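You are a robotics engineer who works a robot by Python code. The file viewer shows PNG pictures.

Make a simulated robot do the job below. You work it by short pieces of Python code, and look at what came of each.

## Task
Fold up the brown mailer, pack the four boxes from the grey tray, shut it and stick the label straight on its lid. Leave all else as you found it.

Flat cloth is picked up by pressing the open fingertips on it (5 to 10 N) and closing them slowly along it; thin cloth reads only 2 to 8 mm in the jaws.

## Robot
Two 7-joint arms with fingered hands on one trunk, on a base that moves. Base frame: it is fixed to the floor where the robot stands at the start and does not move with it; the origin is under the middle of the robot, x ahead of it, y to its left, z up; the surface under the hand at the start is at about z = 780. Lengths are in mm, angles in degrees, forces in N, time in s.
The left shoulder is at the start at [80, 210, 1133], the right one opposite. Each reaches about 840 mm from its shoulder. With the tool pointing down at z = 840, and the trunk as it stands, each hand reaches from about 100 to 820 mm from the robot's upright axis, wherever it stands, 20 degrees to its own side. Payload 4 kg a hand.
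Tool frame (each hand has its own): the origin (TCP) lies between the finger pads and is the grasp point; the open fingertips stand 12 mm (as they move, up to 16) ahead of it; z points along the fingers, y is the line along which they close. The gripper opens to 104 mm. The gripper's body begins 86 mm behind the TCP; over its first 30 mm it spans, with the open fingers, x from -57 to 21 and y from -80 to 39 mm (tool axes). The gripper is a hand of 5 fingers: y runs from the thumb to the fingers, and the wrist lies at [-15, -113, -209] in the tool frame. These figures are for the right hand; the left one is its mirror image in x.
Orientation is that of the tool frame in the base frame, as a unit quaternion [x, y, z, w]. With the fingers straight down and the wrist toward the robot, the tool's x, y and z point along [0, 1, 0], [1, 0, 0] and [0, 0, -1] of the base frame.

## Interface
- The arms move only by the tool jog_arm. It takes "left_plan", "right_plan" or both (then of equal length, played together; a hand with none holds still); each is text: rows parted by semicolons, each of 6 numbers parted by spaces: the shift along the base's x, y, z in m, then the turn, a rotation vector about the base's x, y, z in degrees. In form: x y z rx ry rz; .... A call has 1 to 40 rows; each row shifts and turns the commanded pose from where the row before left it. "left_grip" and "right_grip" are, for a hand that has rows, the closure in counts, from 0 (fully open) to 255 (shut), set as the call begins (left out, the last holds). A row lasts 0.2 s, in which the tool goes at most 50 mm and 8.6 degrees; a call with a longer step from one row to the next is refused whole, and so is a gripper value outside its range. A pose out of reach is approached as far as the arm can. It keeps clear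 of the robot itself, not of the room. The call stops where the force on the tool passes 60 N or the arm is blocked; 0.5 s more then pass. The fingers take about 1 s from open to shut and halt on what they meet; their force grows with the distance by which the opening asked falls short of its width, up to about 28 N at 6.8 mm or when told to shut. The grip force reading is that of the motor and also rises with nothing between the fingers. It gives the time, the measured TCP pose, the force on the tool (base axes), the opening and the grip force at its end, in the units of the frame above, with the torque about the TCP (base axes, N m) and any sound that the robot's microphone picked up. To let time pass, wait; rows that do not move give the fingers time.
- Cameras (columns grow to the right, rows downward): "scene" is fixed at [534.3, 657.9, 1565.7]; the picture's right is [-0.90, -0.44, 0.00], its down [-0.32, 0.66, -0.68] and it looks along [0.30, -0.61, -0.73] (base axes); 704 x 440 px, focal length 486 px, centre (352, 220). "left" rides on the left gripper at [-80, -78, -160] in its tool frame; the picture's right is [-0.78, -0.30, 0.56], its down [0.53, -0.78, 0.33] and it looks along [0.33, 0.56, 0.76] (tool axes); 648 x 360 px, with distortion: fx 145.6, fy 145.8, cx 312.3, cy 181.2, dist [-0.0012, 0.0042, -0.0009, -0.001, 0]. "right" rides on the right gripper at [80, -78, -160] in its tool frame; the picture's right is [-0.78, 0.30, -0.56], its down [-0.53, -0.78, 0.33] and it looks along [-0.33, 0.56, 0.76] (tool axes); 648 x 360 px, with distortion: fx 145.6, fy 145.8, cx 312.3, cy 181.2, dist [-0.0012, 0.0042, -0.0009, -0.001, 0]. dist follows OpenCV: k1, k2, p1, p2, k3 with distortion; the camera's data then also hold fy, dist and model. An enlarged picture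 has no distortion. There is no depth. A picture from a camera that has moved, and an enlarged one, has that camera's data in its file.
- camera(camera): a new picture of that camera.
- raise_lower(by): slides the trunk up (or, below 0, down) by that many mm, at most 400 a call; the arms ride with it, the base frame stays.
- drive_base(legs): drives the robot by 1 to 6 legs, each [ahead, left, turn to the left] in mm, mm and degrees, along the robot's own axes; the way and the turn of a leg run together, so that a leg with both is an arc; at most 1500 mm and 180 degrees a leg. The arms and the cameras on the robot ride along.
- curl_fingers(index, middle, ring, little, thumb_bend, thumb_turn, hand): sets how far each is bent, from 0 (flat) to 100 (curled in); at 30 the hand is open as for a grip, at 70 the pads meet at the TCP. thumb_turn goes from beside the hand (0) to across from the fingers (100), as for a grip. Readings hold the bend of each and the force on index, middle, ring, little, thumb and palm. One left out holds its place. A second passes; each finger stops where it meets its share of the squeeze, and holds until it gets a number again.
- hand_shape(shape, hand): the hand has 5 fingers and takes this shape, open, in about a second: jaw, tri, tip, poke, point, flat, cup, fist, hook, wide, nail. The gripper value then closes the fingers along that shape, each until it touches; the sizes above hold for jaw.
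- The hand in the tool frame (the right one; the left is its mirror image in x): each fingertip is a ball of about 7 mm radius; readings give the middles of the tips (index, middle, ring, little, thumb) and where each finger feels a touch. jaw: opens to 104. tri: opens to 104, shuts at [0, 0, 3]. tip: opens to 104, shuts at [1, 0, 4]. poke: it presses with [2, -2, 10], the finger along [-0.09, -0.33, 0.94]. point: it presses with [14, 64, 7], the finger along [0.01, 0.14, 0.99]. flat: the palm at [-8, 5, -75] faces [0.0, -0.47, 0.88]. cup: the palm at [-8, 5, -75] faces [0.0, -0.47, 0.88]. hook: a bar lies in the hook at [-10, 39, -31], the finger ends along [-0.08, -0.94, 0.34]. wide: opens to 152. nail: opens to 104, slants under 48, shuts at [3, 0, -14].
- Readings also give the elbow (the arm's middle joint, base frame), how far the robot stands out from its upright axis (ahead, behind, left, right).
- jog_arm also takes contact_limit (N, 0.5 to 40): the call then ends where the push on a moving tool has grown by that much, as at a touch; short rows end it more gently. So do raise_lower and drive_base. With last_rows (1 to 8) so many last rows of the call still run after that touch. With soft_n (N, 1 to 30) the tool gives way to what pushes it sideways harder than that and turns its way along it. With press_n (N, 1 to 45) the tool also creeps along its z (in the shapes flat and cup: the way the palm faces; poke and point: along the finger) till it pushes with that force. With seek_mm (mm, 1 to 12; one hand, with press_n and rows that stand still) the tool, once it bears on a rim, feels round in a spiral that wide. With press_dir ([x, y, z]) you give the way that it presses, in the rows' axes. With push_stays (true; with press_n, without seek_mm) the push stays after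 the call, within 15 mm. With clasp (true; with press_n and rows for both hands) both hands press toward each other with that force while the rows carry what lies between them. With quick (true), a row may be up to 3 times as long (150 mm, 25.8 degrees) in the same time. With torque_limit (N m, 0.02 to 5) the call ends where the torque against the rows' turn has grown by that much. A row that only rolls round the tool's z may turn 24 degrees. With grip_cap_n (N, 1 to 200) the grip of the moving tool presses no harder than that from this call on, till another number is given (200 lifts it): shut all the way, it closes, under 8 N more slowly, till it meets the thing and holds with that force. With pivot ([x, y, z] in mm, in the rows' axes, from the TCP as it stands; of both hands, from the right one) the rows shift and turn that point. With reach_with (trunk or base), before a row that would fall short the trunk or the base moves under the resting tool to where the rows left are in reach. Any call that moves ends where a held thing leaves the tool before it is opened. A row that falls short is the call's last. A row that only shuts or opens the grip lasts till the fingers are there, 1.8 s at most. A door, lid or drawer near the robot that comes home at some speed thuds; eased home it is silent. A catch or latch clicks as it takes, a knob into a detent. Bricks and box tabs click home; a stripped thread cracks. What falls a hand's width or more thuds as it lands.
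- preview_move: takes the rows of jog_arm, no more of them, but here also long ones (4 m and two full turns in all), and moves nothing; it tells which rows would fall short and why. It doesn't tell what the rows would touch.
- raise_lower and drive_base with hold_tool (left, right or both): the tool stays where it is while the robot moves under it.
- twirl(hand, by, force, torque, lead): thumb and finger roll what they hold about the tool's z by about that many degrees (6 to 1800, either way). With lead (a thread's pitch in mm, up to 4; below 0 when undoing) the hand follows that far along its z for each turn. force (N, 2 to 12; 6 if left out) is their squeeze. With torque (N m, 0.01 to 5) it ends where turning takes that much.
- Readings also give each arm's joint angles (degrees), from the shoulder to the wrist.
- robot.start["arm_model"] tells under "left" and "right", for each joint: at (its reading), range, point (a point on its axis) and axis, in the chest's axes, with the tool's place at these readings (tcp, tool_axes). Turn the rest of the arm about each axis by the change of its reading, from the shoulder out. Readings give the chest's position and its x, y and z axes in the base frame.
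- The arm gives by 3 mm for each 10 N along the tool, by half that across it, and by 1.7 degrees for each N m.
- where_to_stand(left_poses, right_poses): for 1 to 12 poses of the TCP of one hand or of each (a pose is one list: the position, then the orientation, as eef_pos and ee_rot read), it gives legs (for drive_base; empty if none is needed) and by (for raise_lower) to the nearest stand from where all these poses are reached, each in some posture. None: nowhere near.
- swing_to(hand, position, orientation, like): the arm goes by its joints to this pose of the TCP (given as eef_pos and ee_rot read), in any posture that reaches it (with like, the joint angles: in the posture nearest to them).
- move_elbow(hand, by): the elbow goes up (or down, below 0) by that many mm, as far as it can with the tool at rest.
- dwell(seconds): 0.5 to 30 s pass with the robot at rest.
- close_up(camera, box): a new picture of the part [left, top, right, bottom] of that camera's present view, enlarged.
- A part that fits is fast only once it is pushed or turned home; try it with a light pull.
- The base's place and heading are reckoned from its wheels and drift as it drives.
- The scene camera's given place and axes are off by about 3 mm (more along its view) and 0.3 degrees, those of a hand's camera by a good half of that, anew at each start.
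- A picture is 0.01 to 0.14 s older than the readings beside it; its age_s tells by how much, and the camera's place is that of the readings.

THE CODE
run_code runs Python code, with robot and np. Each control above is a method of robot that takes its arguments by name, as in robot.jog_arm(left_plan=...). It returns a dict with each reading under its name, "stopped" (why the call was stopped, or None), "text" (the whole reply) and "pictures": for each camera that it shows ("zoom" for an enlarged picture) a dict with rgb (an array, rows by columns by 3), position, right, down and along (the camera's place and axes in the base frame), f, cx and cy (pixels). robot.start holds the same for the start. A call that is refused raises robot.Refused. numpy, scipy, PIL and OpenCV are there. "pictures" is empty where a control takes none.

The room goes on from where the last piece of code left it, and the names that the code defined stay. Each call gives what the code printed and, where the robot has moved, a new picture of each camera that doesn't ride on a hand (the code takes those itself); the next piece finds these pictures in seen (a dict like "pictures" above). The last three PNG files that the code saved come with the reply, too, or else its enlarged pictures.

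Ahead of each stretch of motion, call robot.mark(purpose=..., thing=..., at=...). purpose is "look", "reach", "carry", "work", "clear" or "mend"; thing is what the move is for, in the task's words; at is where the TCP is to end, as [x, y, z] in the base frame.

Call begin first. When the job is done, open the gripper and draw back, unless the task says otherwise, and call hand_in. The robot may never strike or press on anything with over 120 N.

Request:
begin()

```text
The code runs in /workdir/runs/start0.
time_s: 0.0
left_eef_pos: [453.0, 269.0, 928.2]
left_ee_rot: [0.707, 0.707, 0.0, -0.001]
left_contact_force: [0.5, -0.8, 0.1]
left_torque: [0.0, 0.0, 0.01]
left_grip_width: 103.5
left_grip_force: 0.1
left_shape: jaw
left_bend: [30.0, 30.0, 30.0, 30.0, 30.0, 97.0]
left_finger forces: [0.1, 0.1, 0.1, 0.0, 0.0, 0.0]
left_fingertips: [[-6.2, 58.5, 2.9], [11.0, 58.7, 4.5], [27.5, 59.8, 0.2], [42.7, 57.1, -19.2], [0.0, -59.1, 2.1]]
left_joint angles: [13.9, 31.3, 2.3, 119.6, 9.4, -114.7, -9.5]
left_elbow: [213.5, 244.1, 868.0]
right_eef_pos: [553.5, -100.7, 970.1]
right_ee_rot: [0.707, 0.707, -0.001, -0.001]
right_contact_force: [0.5, 0.1, -0.3]
right_torque: [0.01, 0.01, -0.01]
right_grip_width: 103.6
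right_grip_force: 0.0
right_shape: jaw
right_bend: [30.0, 30.0, 30.0, 30.0, 30.0, 97.0]
right_finger forces: [0.0, 0.0, 0.0, 0.0, 0.0, 0.0]
right_fingertips: [[5.5, 58.2, 3.3], [-10.6, 59.1, 3.5], [-28.2, 59.2, 0.4], [-43.1, 57.4, -18.5], [-0.2, -59.4, 2.7]]
right_joint angles: [-13.8, 49.3, -1.1, 95.9, -8.5, -108.9, 9.3]
right_elbow: [286.4, -160.2, 923.5]
trunk travel left (down, up): [-508.0, 332.0]
robot x, y, heading: [-3.5, 2.3, -0.3]
stands out: [630.0, 270.0, 331.0, 288.0]
chest position: [2.8, -0.1, 1133.5]
chest axes: [[1.0, 0.0, -0.0026], [0.0, 1.0, -0.0005], [0.0026, 0.0005, 1.0]]
at 0 s; pictures: scene
```

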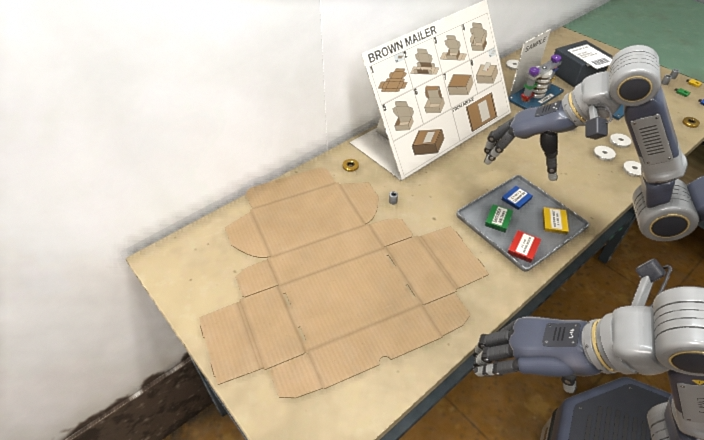

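```python
from PIL import Image
import json
print({k:(v if k not in('pictures','text') else None) for k,v in robot.start.items()})
r=robot.close_up(camera='scene',box=[345,0,520,180])
Image.fromarray(r['pictures']['zoom']['rgb']).save('card.png')
print(r['pictures']['zoom']['rgb'].shape)
r=robot.close_up(camera='scene',box=[180,150,500,410])
Image.fromarray(r['pictures']['zoom']['rgb']).save('blank.png')
r=robot.close_up(camera='scene',box=[440,0,704,280])
Image.fromarray(r['pictures']['zoom']['rgb']).save('right.png')
```

```text
{'stopped': None, 'text': None, 'time_s': 0.0, 'left_eef_pos': [453.0, 269.0, 928.2], 'left_ee_rot': [0.707, 0.707, 0.0, -0.001], 'left_contact_force': [0.5, -0.8, 0.1], 'left_torque': [0.0, 0.0, 0.01], 'left_grip_width': 103.5, 'left_grip_force': 0.1, 'left_shape': 'jaw', 'left_bend': [30.0, 30.0, 30.0, 30.0, 30.0, 97.0], 'left_finger forces': [0.1, 0.1, 0.1, 0.0, 0.0, 0.0], 'left_fingertips': [[-6.2, 58.5, 2.9], [11.0, 58.7, 4.5], [27.5, 59.8, 0.2], [42.7, 57.1, -19.2], [0.0, -59.1, 2.1]], 'left_joint angles': [13.9, 31.3, 2.3, 119.6, 9.4, -114.7, -9.5], 'left_elbow': [213.5, 244.1, 868.0], 'right_eef_pos': [553.5, -100.7, 970.1], 'right_ee_rot': [0.707, 0.707, -0.001, -0.001], 'right_contact_force': [0.5, 0.1, -0.3], 'right_torque': [0.01, 0.01, -0.01], 'right_grip_width': 103.6, 'right_grip_force': 0.0, 'right_shape': 'jaw', 'right_bend': [30.0, 30.0, 30.0, 30.0, 30.0, 97.0], 'right_finger forces': [0.0, 0.0, 0.0, 0.0, 0.0, 0.0], 'right_fingertips': [[5.5, 58.2, 3.3], [-10.6, 59.1, 3.5], [-28.2, 59.2, 0.4], [-43.1, 57.4, -18.5], [-0.2, -59.4, 2.7]], 'right_joint angles': [-13.8, 49.3, -1.1, 95.9, -8.5, -108.9, 9.3], 'right_elbow': [286.4, -160.2, 923.5], 'trunk travel left (down, up)': [-508.0, 332.0], 'robot x, y, heading': [-3.5, 2.3, -0.3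], 'stands out': [630.0, 270.0, 331.0, 288.0], 'chest position': [2.8, -0.1, 1133.5], 'chest axes': [[1.0, 0.0, -0.0026], [0.0, 1.0, -0.0005], [0.0026, 0.0005, 1.0]], 'pictures': None, 'arm_model': {'left': {'at': [13.95, 31.29, 2.26, 119.64, 9.41, -114.7, -9.53], 'range': [[-107.0, 107.0], [-66.0, 124.0], [-147.0, 147.0], [2.0, 147.0], [-164.0, 164.0], [-115.0, 115.0], [-172.0, 172.0]], 'point': [[76.8, 209.4, 70.4], [77.0, 209.4, 0.4], [122.6, 220.7, -76.4], [212.6, 242.3, -266.0], [239.9, 252.0, -172.3], [333.8, 282.6, 6.2], [376.2, 282.6, -49.5]], 'axis': [[-0.0026, -0.0005, 1.0], [0.2411, -0.9705, 0.0002], [-0.5064, -0.1256, 0.8531], [0.2736, -0.9616, 0.0208], [-0.4604, -0.1498, -0.875], [0.1317, -0.9863, 0.0996], [-0.6052, -0.0005, 0.7961]], 'slides': [False, False, False, False, False, False, False], 'tcp': [448.1, 267.7, -202.5], 'tool_axes': [[0.0, 1.0, 0.0006], [1.0, 0.0, 0.0043], [0.0043, 0.0006, -1.0]]}, 'right': {'at': [-13.78, 49.31, -1.06, 95.94, -8.5, -108.92, 9.32], 'range': [[-107.0, 107.0], [-66.0, 124.0], [-147.0, 147.0], [2.0, 147.0], [-164.0, 164.0], [-115.0, 115.0], [-172.0, 172.0]], 'point': [[76.8, -210.6, 70.2], [77.0, -210.6, 0.2], [143.4, -194.3, -58.3], [285.9, -159.7, -210.0], [322.4, -149.0, -119.6], [434.0, -117.7, 48.3], [476.4, -117.7, -7.4]], 'axis': [[0.0026, 0.0005, -1.0], [0.2382, -0.9712, 0.0001], [0.7382, 0.181, -0.6499], [0.2499, -0.9682, 0.0143], [0.5469, 0.1533, 0.823], [0.129, -0.9868, 0.0981], [0.6052, 0.0, -0.7961]], 'slides': [False, False, False, False, False, False, False], 'tcp': [548.4, -102.7, -160.4], 'tool_axes': [[0.0, 1.0, -0.0001], [1.0, 0.0, 0.0042], [0.0042, -0.0001, -1.0]]}}}
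(440, 704, 3)
at 0 s; pictures: card.png, blank.png, right.png
```

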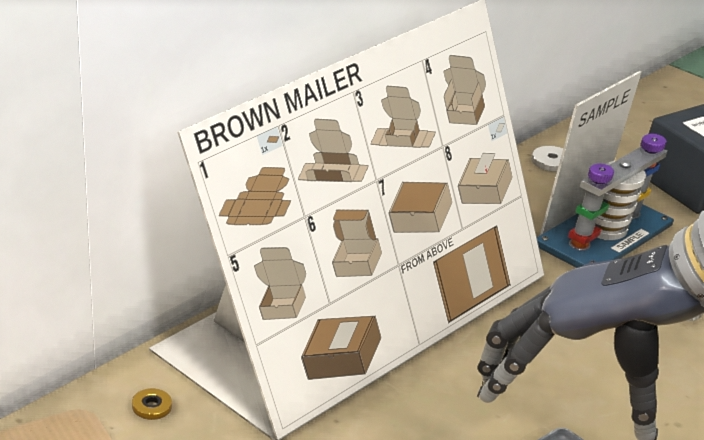

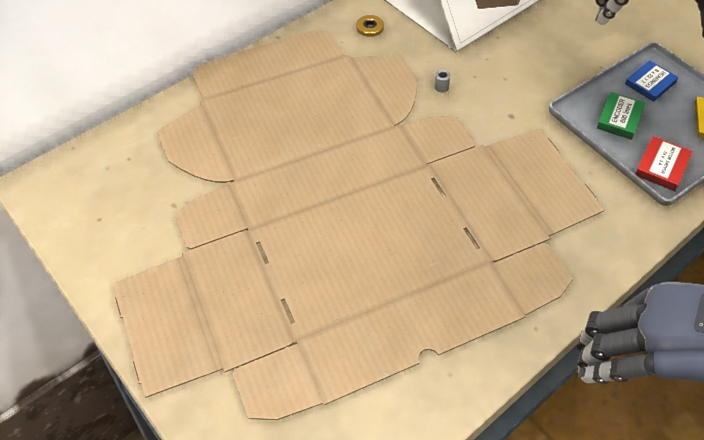

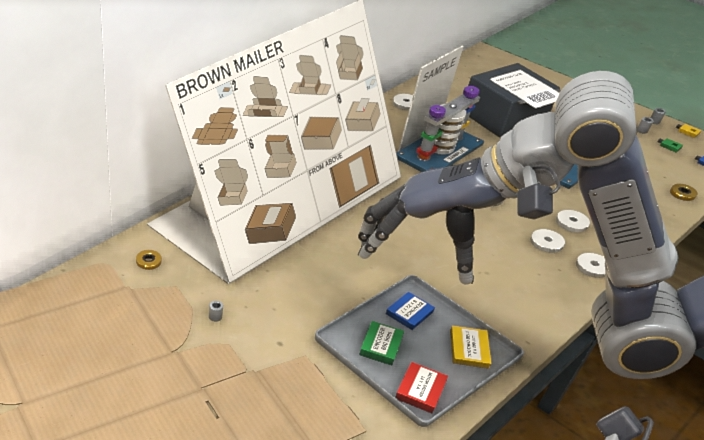

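```python
def zoom(cam,box,name):
    r=robot.close_up(camera=cam,box=box)
    p=r['pictures']['zoom']
    Image.fromarray(p['rgb']).save(name)
    return p
p=zoom('scene',[365,35,445,105],'c1.png')
p=zoom('scene',[425,10,505,80],'c2.png')
p=zoom('scene',[385,80,460,165],'c3.png')
print({k:v for k,v in p.items() if k!='rgb'})
```

```text
{'position': array([ 534.3,  657.9, 1565.7]), 'right': array([-0.8983, -0.4393,  0.    ]), 'down': array([-0.3221,  0.6586, -0.68  ]), 'along': array([ 0.2988, -0.6109, -0.7332]), 'f': 2516.0, 'cx': -12.9, 'cy': 724.7, 'age_s': 0.03}
at 0 s; pictures: c1.png, c2.png, c3.png
```

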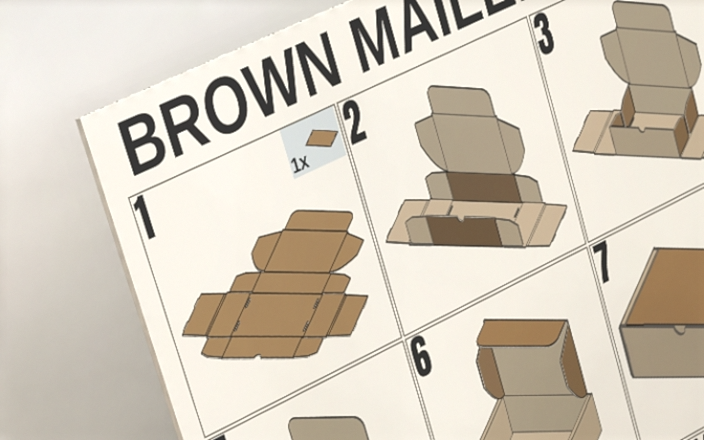

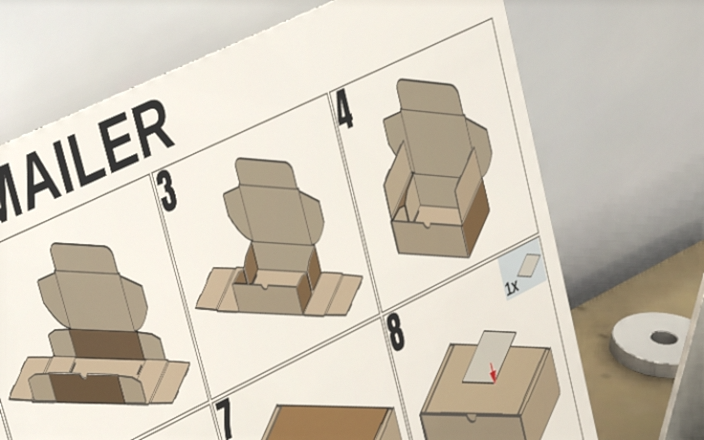

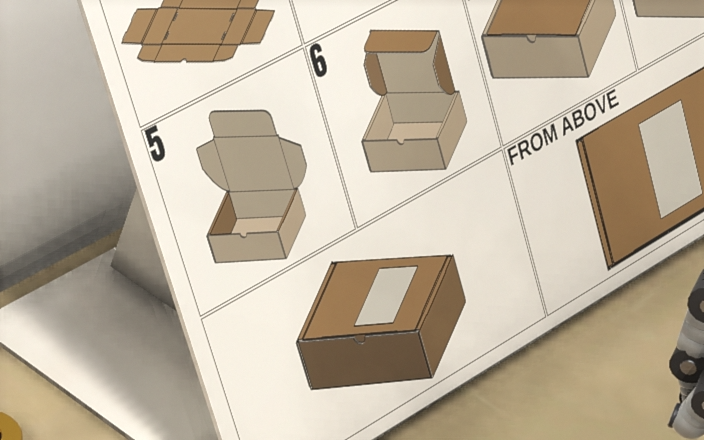

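```python
p=zoom('scene',[440,50,515,135],'c4.png')
p=zoom('scene',[540,20,640,100],'c5.png')
p=zoom('scene',[450,165,600,275],'c6.png')
```

```text
at 0 s; pictures: c4.png, c5.png, c6.png
```

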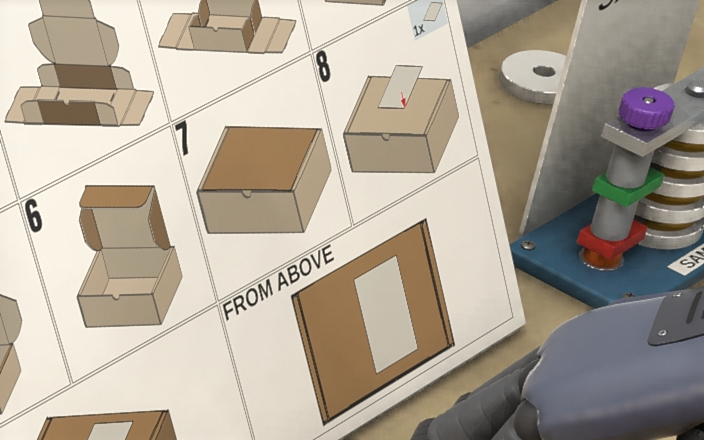

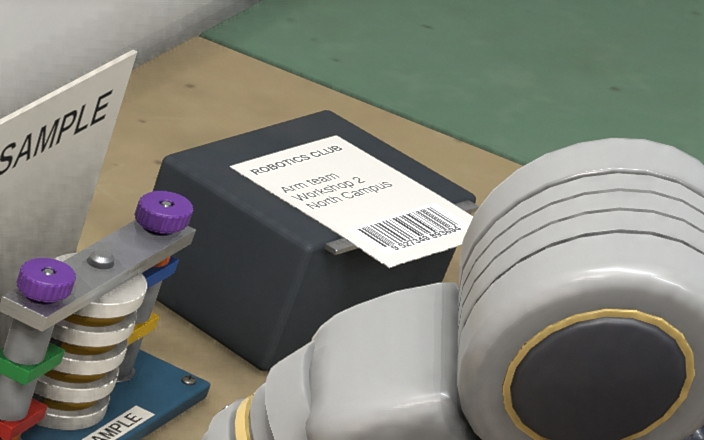

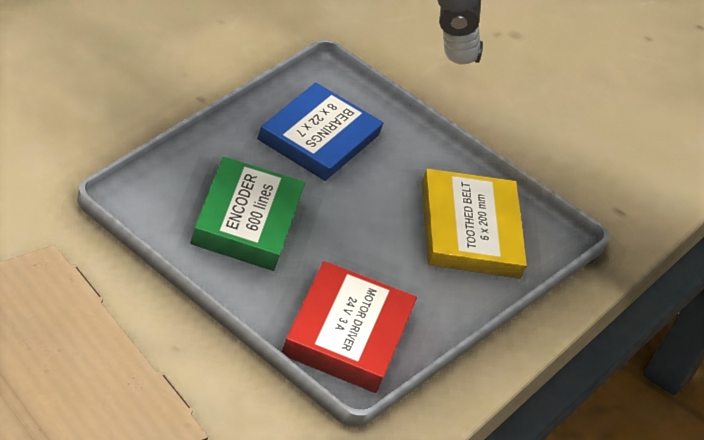

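```python
def cam(c,name=None,s=2):
    r=robot.camera(camera=c)
    p=r['pictures'][c]
    im=Image.fromarray(p['rgb'])
    im=im.resize((im.width*s,im.height*s),Image.LANCZOS)
    im.save(name or c+'.png')
    return p
pl0=cam('left');pr0=cam('right');ps0=cam('scene')
for p in (pl0,pr0,ps0): print({k:v for k,v in p.items() if k!='rgb'})
```

```text
{'position': array([ 375.3,  188.4, 1088.2]), 'right': array([-0.2968, -0.7767, -0.5556]), 'down': array([-0.7785,  0.5338, -0.3304]), 'along': array([ 0.5531,  0.3344, -0.763 ]), 'f': 145.6, 'cx': 312.3, 'cy': 181.2, 'fy': 145.8, 'dist': array([-0.0012,  0.0042, -0.0009, -0.001 ,  0.    ]), 'model': 'radial', 'age_s': 0.035}
{'position': array([ 476.3,  -22.2, 1130.9]), 'right': array([ 0.2963, -0.7757,  0.5573]), 'down': array([-0.7774, -0.5348, -0.3313]), 'along': array([ 0.555 , -0.335 , -0.7614]), 'f': 145.6, 'cx': 312.3, 'cy': 181.2, 'fy': 145.8, 'dist': array([-0.0012,  0.0042, -0.0009, -0.001 ,  0.    ]), 'model': 'radial', 'age_s': 0.017}
{'position': array([ 534.3,  657.9, 1565.7]), 'right': array([-0.8983, -0.4393,  0.    ]), 'down': array([-0.3221,  0.6586, -0.68  ]), 'along': array([ 0.2988, -0.6109, -0.7332]), 'f': 486.0, 'cx': 352.0, 'cy': 220.0, 'age_s': 0.03}
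at 0 s; pictures: left.png, right.png, scene.png
```

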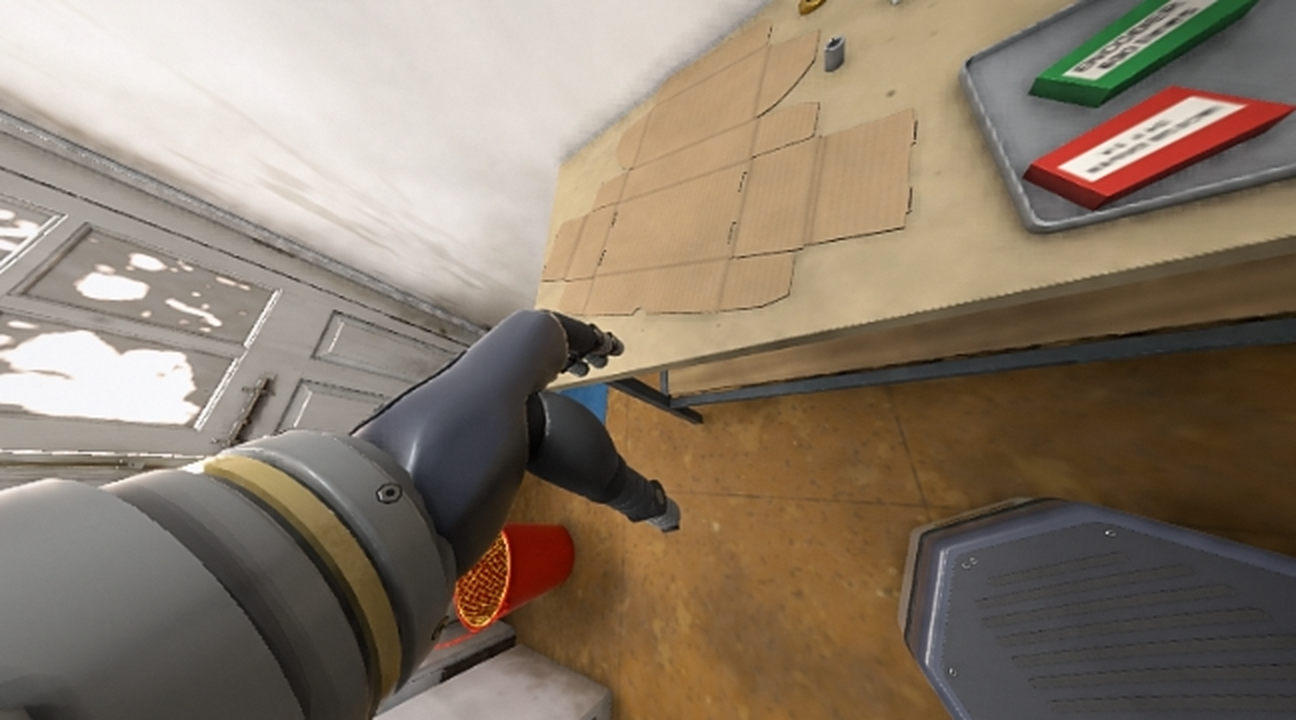

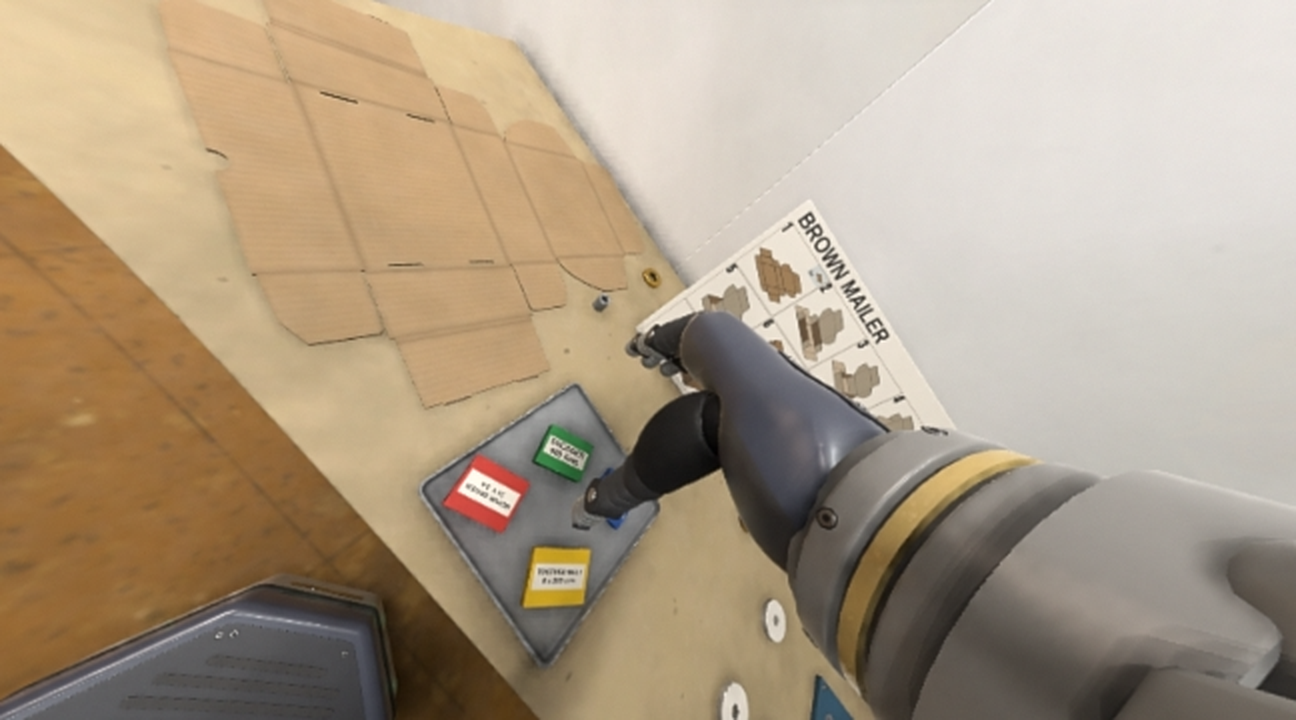

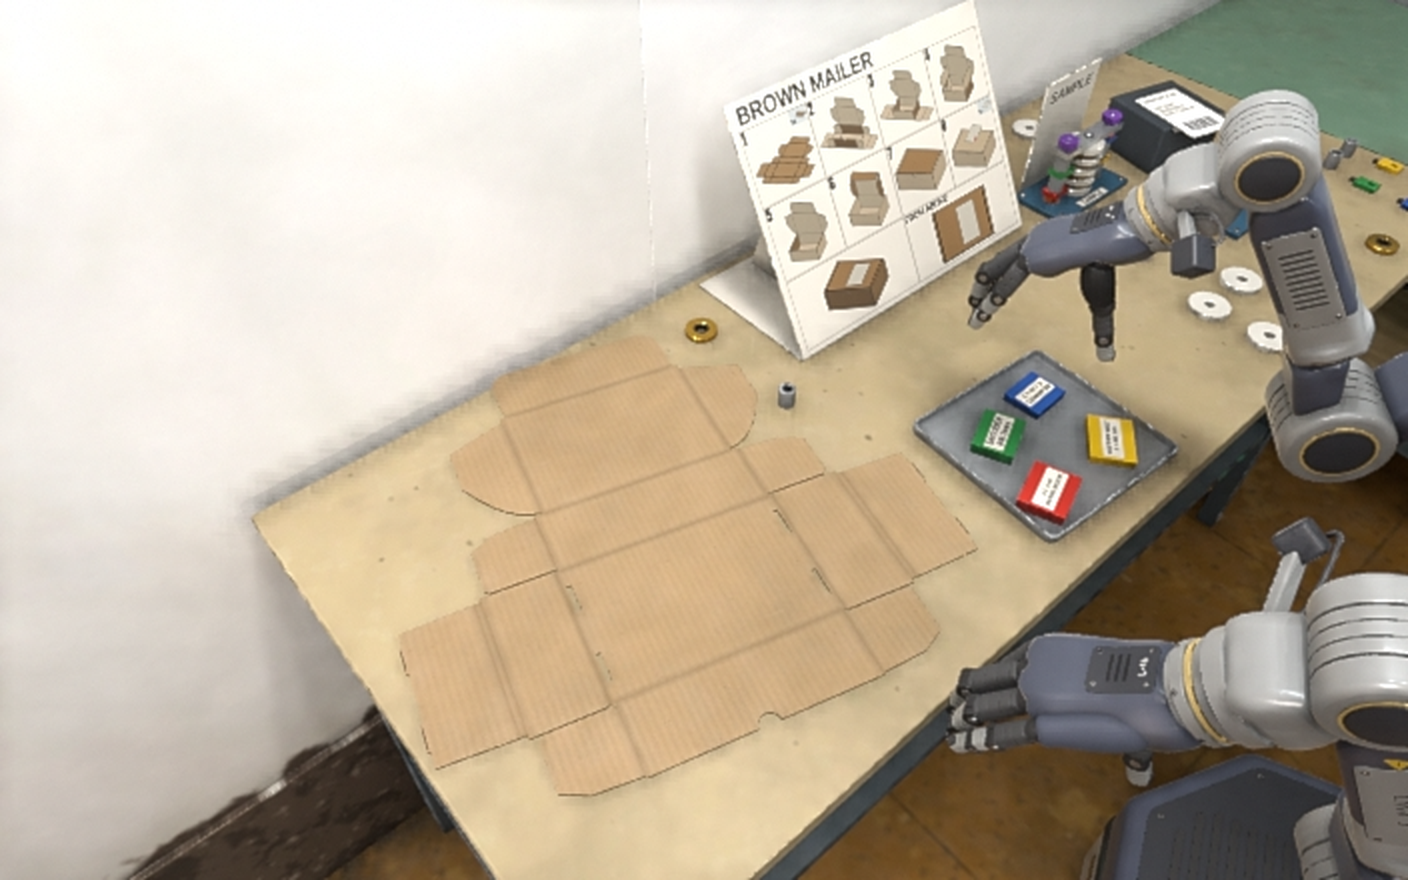

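```python
import cv2
from scipy.spatial.transform import Rotation as Rot
def proj(p,P):
    P=np.asarray(P,float); d=P-p['position']
    z=d@p['along']; x=d@p['right']/z; y=d@p['down']/z
    if 'dist' in p and p.get('dist') is not None:
        k1,k2,p1,p2,k3=p['dist']; r2=x*x+y*y
        f=1+k1*r2+k2*r2*r2+k3*r2**3
        x,y=x*f+2*p1*x*y+p2*(r2+2*x*x), y*f+p1*(r2+2*y*y)+2*p2*x*y
    u=p['cx']+p['f']*x; v=p['cy']+p.get('fy',p['f'])*y
    u=np.where(z>0,u,-1e4)
    return np.stack([u,v],-1)
def ray(p,u,v):
    x=(u-p['cx'])/p['f']; y=(v-p['cy'])/p.get('fy',p['f'])
    if 'dist' in p and p.get('dist') is not None:
        k1,k2,p1,p2,k3=p['dist']; x0,y0=x,y
        for i in range(20):
            r2=x*x+y*y; f=1+k1*r2+k2*r2*r2+k3*r2**3
            x=(x0-2*p1*x*y-p2*(r2+2*x*x))/f; y=(y0-p1*(r2+2*y*y)-2*p2*x*y)/f
    d=p['along']+x*p['right']+y*p['down']
    return d/np.linalg.norm(d)
def onz(p,u,v,z):
    d=ray(p,u,v); t=(z-p['position'][2])/d[2]
    return p['position']+t*d
def tri(obs):
    A=np.zeros((3,3));b=np.zeros(3)
    for p,u,v in obs:
        d=ray(p,u,v);M=np.eye(3)-np.outer(d,d);A+=M;b+=M@p['position']
    X=np.linalg.solve(A,b)
    return X,[np.round(proj(p,X)-[u,v],1) for p,u,v in obs]
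def top(p,x0,x1,y0,y1,z,s=1.0,name=None,grid=50):
    # up = +x, left = +y
    H=int((x1-x0)*s);W=int((y1-y0)*s)
    X=x1-(np.arange(H)+.5)/s;Y=y1-(np.arange(W)+.5)/s
    P=np.stack([np.repeat(X[:,None],W,1),np.repeat(Y[None],H,0),np.full((H,W),z)],-1)
    uv=(proj(p,P)-0.5).astype(np.float32)
    im=cv2.remap(p['rgb'],uv[...,0],uv[...,1],cv2.INTER_CUBIC)
    if grid:
        for x in range(int(np.ceil(x0/grid))*grid,int(x1),grid):
            r=int((x1-x)*s); cv2.line(im,(0,r),(12,r),(255,0,0),1); cv2.putText(im,str(x),(14,r+4),0,0.4,(255,0,0),1)
            for y in range(int(np.ceil(y0/grid))*grid,int(y1),grid):
                c=int((y1-y)*s); cv2.circle(im,(c,r),1,(0,0,255),-1)
        for y in range(int(np.ceil(y0/grid))*grid,int(y1),grid):
            c=int((y1-y)*s); cv2.line(im,(c,0),(c,12),(255,0,0),1); cv2.putText(im,str(y),(c-12,24),0,0.4,(255,0,0),1)
    if name: Image.fromarray(im).save(name)
    return im
pb=robot.close_up(camera='scene',box=[120,140,520,420])['pictures']['zoom']
top(pb,350,1300,-150,800,780,1.0,'t1.png')
top(pr0,350,1300,-150,800,780,1.0,'t2.png')
top(ps0,100,1400,-1100,800,780,0.7,'t3.png',100);
```

```text
at 0 s; pictures: t1.png, t2.png, t3.png
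```

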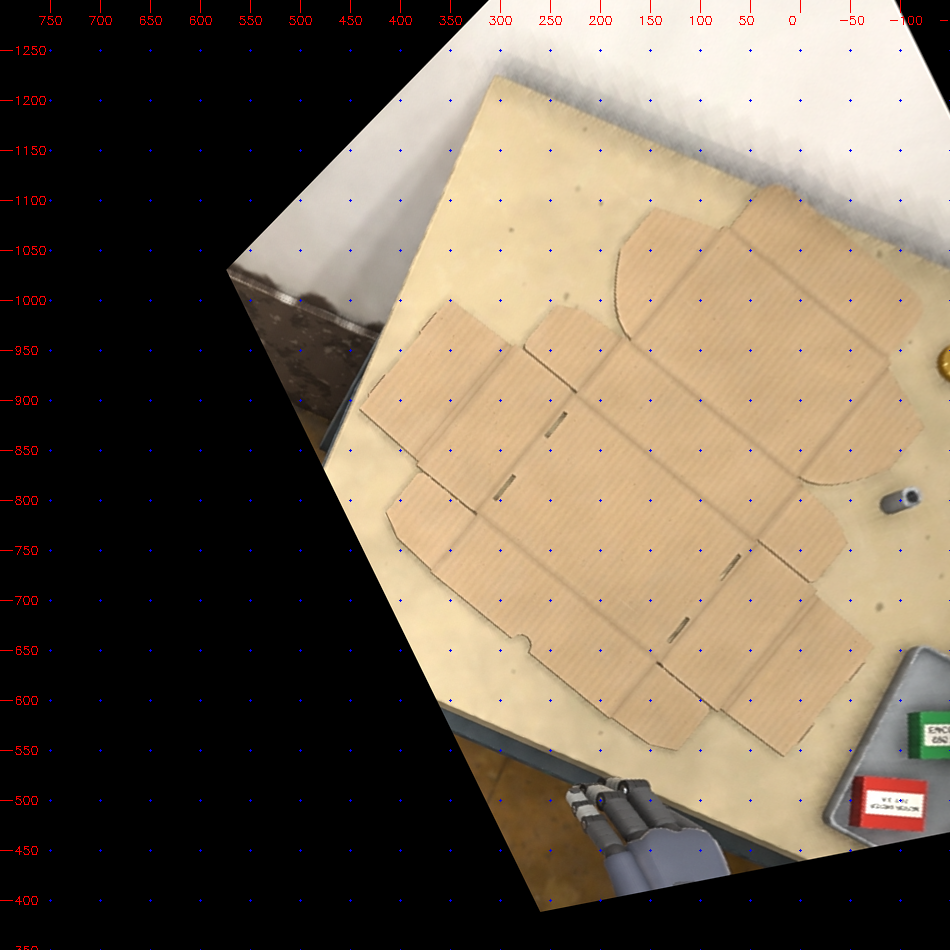

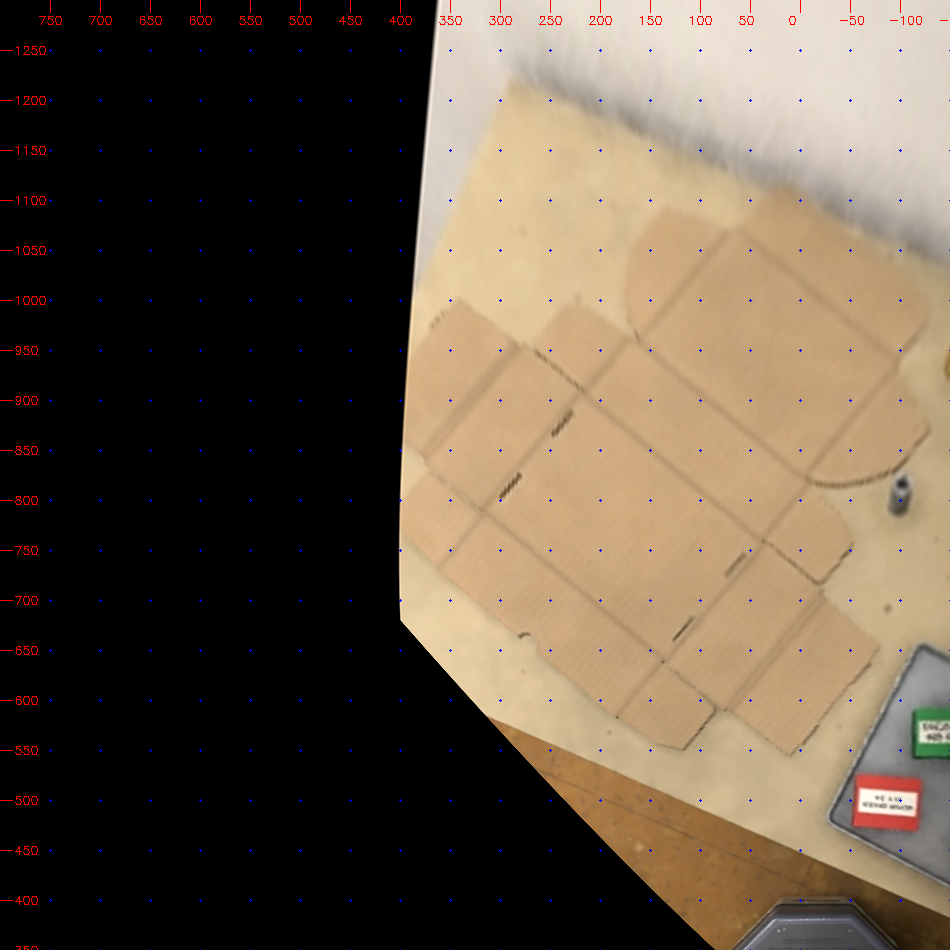

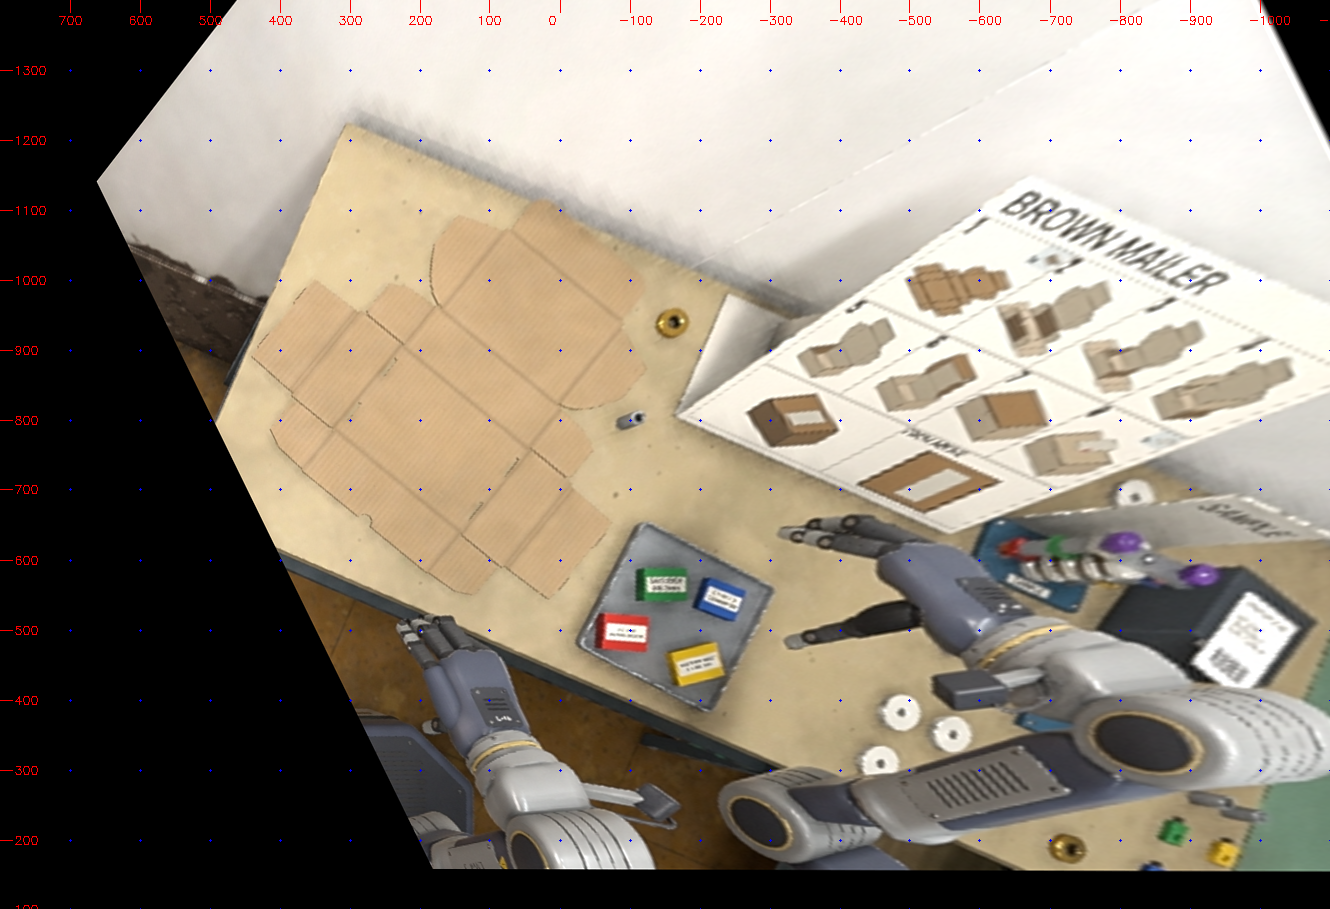

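```python
class Frame:
    def __init__(s,x,y,deg,z=780.):
        s.o=np.array([x,y,z],float); s.deg=deg; s.R=Rot.from_euler('z',deg,degrees=True).as_matrix()
    def w(s,P): return np.asarray(P,float)@s.R.T+s.o
    def l(s,P): return (np.asarray(P,float)-s.o)@s.R
    def wv(s,v): return np.asarray(v,float)@s.R.T
    def lv(s,v): return np.asarray(v,float)@s.R
def topf(p,F,x0,x1,y0,y1,z,s=1.0,name=None,grid=50,base=None):
    H=int((x1-x0)*s);W=int((y1-y0)*s)
    X=x1-(np.arange(H)+.5)/s;Y=y1-(np.arange(W)+.5)/s
    P=F.w(np.stack([np.repeat(X[:,None],W,1),np.repeat(Y[None],H,0),np.full((H,W),z)],-1))
    ps=p if isinstance(p,list) else [p]
    im=np.zeros((H,W,3),np.uint8)
    for q in ps:
        uv=(proj(q,P)-0.5).astype(np.float32)
        t=cv2.remap(q['rgb'],uv[...,0],uv[...,1],cv2.INTER_CUBIC)
        m=(uv[...,0]>2)&(uv[...,1]>2)&(uv[...,0]<q['rgb'].shape[1]-3)&(uv[...,1]<q['rgb'].shape[0]-3)
        im[m]=t[m]
    if grid:
        for x in range(int(np.ceil(x0/grid))*grid,int(x1),grid):
            r=int((x1-x)*s); cv2.line(im,(0,r),(12,r),(255,0,0),1); cv2.putText(im,str(x),(14,r+4),0,0.4,(255,0,0),1)
            for y in range(int(np.ceil(y0/grid))*grid,int(y1),grid):
                c=int((y1-y)*s); cv2.circle(im,(c,r),1,(0,0,255),-1)
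        for y in range(int(np.ceil(y0/grid))*grid,int(y1),grid):
            c=int((y1-y)*s); cv2.line(im,(c,0),(c,12),(255,0,0),1); cv2.putText(im,str(y),(c-12,24),0,0.4,(255,0,0),1)
    if name: Image.fromarray(im).save(name)
    return im
def tiles(x0,y0,x1,y1,w=128):
    h=w*440/704; out=[]
    for y in np.arange(y0,y1,h*0.9):
        for x in np.arange(x0,x1,w*0.9):
            xx=min(x,704-w); yy=min(y,440-h)
            out.append(robot.close_up(camera='scene',box=[float(xx),float(yy),float(xx+w),float(yy+h)])['pictures']['zoom'])
    return out
T0=tiles(190,160,500,405)
B=Frame(773,183,-39.3)
topf(T0,B,-200,400,-320,320,2,2.0,'t1.png');
topf(pr0,B,-200,400,-320,320,2,2.0,'t2.png');
topf(pl0,B,-200,400,-320,320,2,2.0,'t3.png');
```

```text
at 0 s; pictures: t1.png, t2.png, t3.png
```

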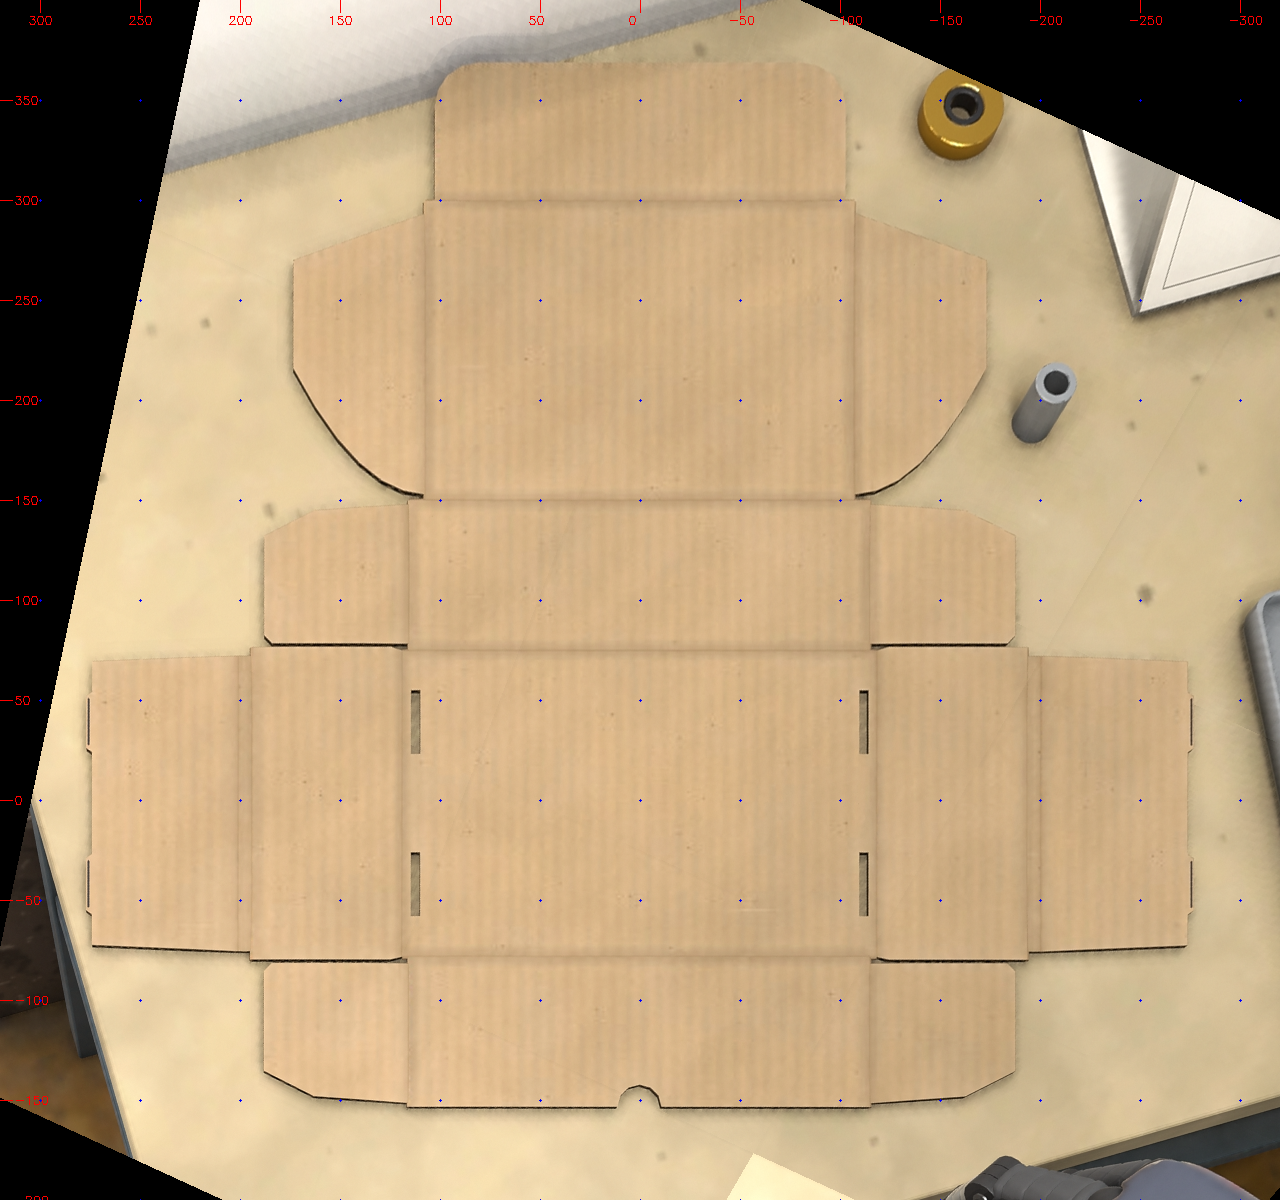

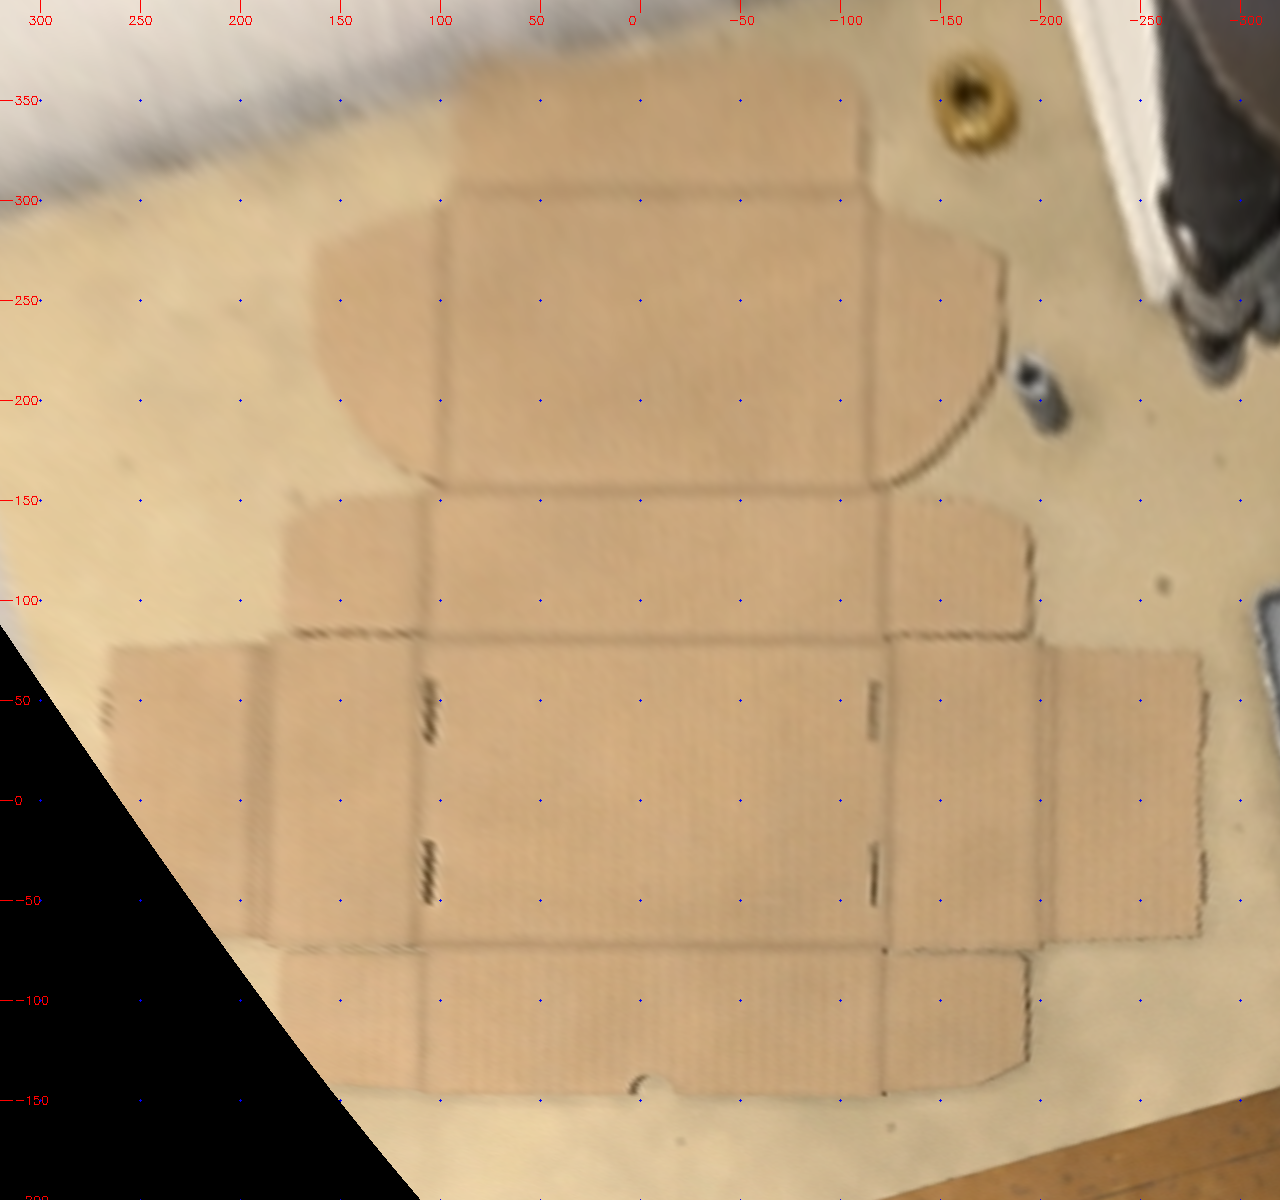

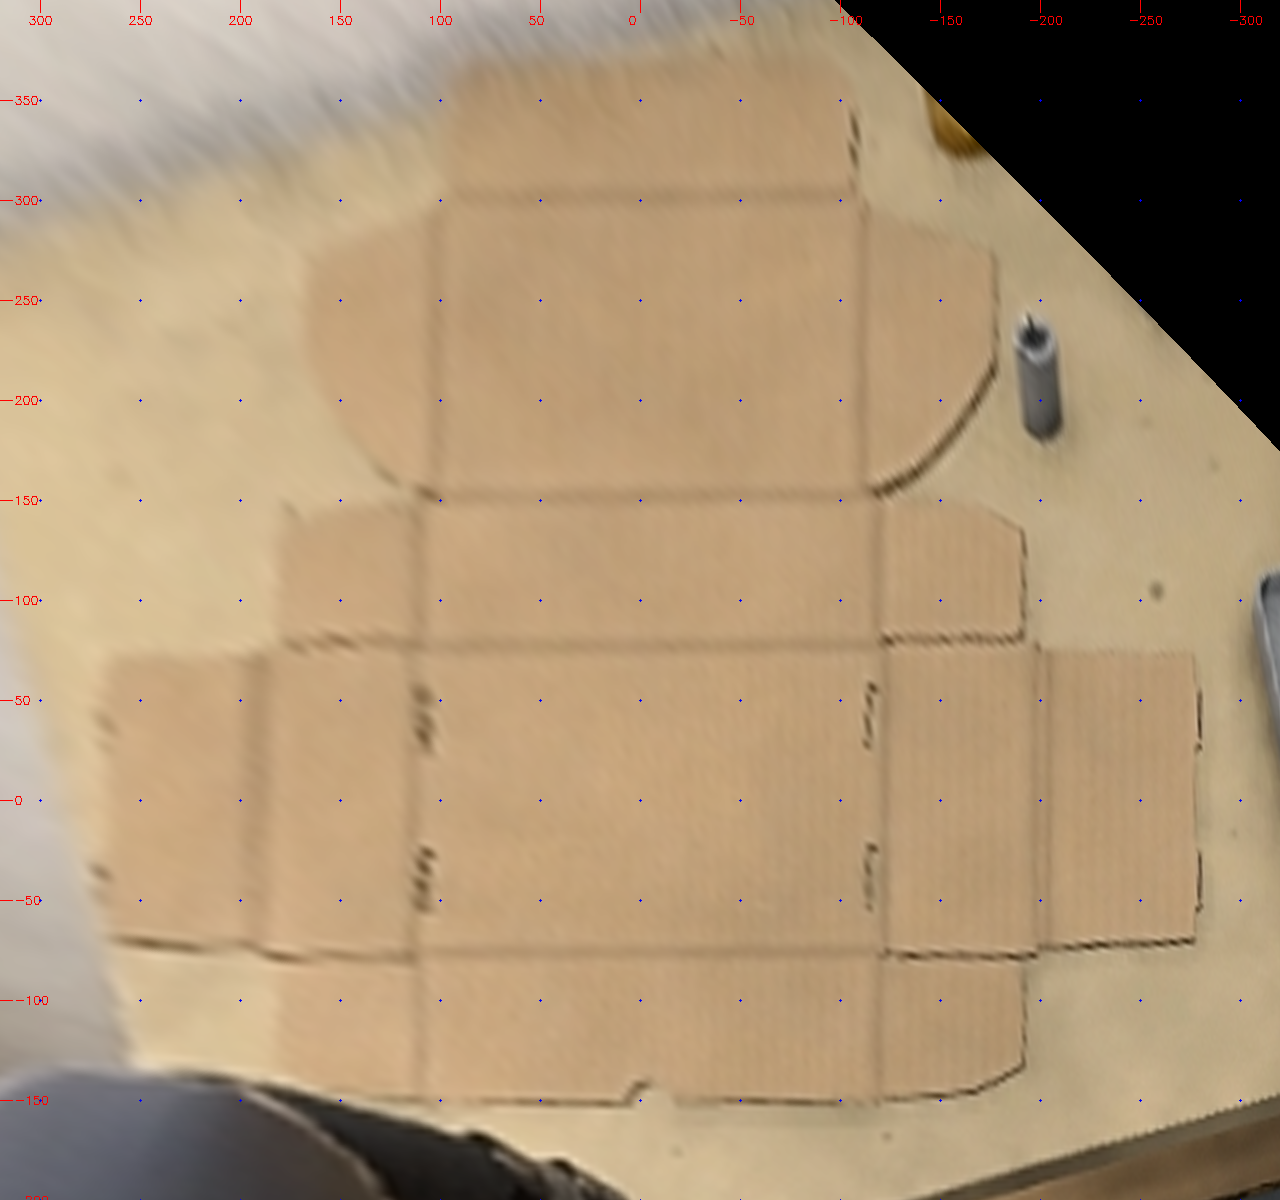

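```python
import time
a=zoom('scene',[470,85,600,185],'t1.png')
b=zoom('left',[255,140,375,280],'t2.png')
c=zoom('scene',[465,300,625,410],'t3.png')
```

```text
at 0 s; pictures: t1.png, t2.png, t3.png
```

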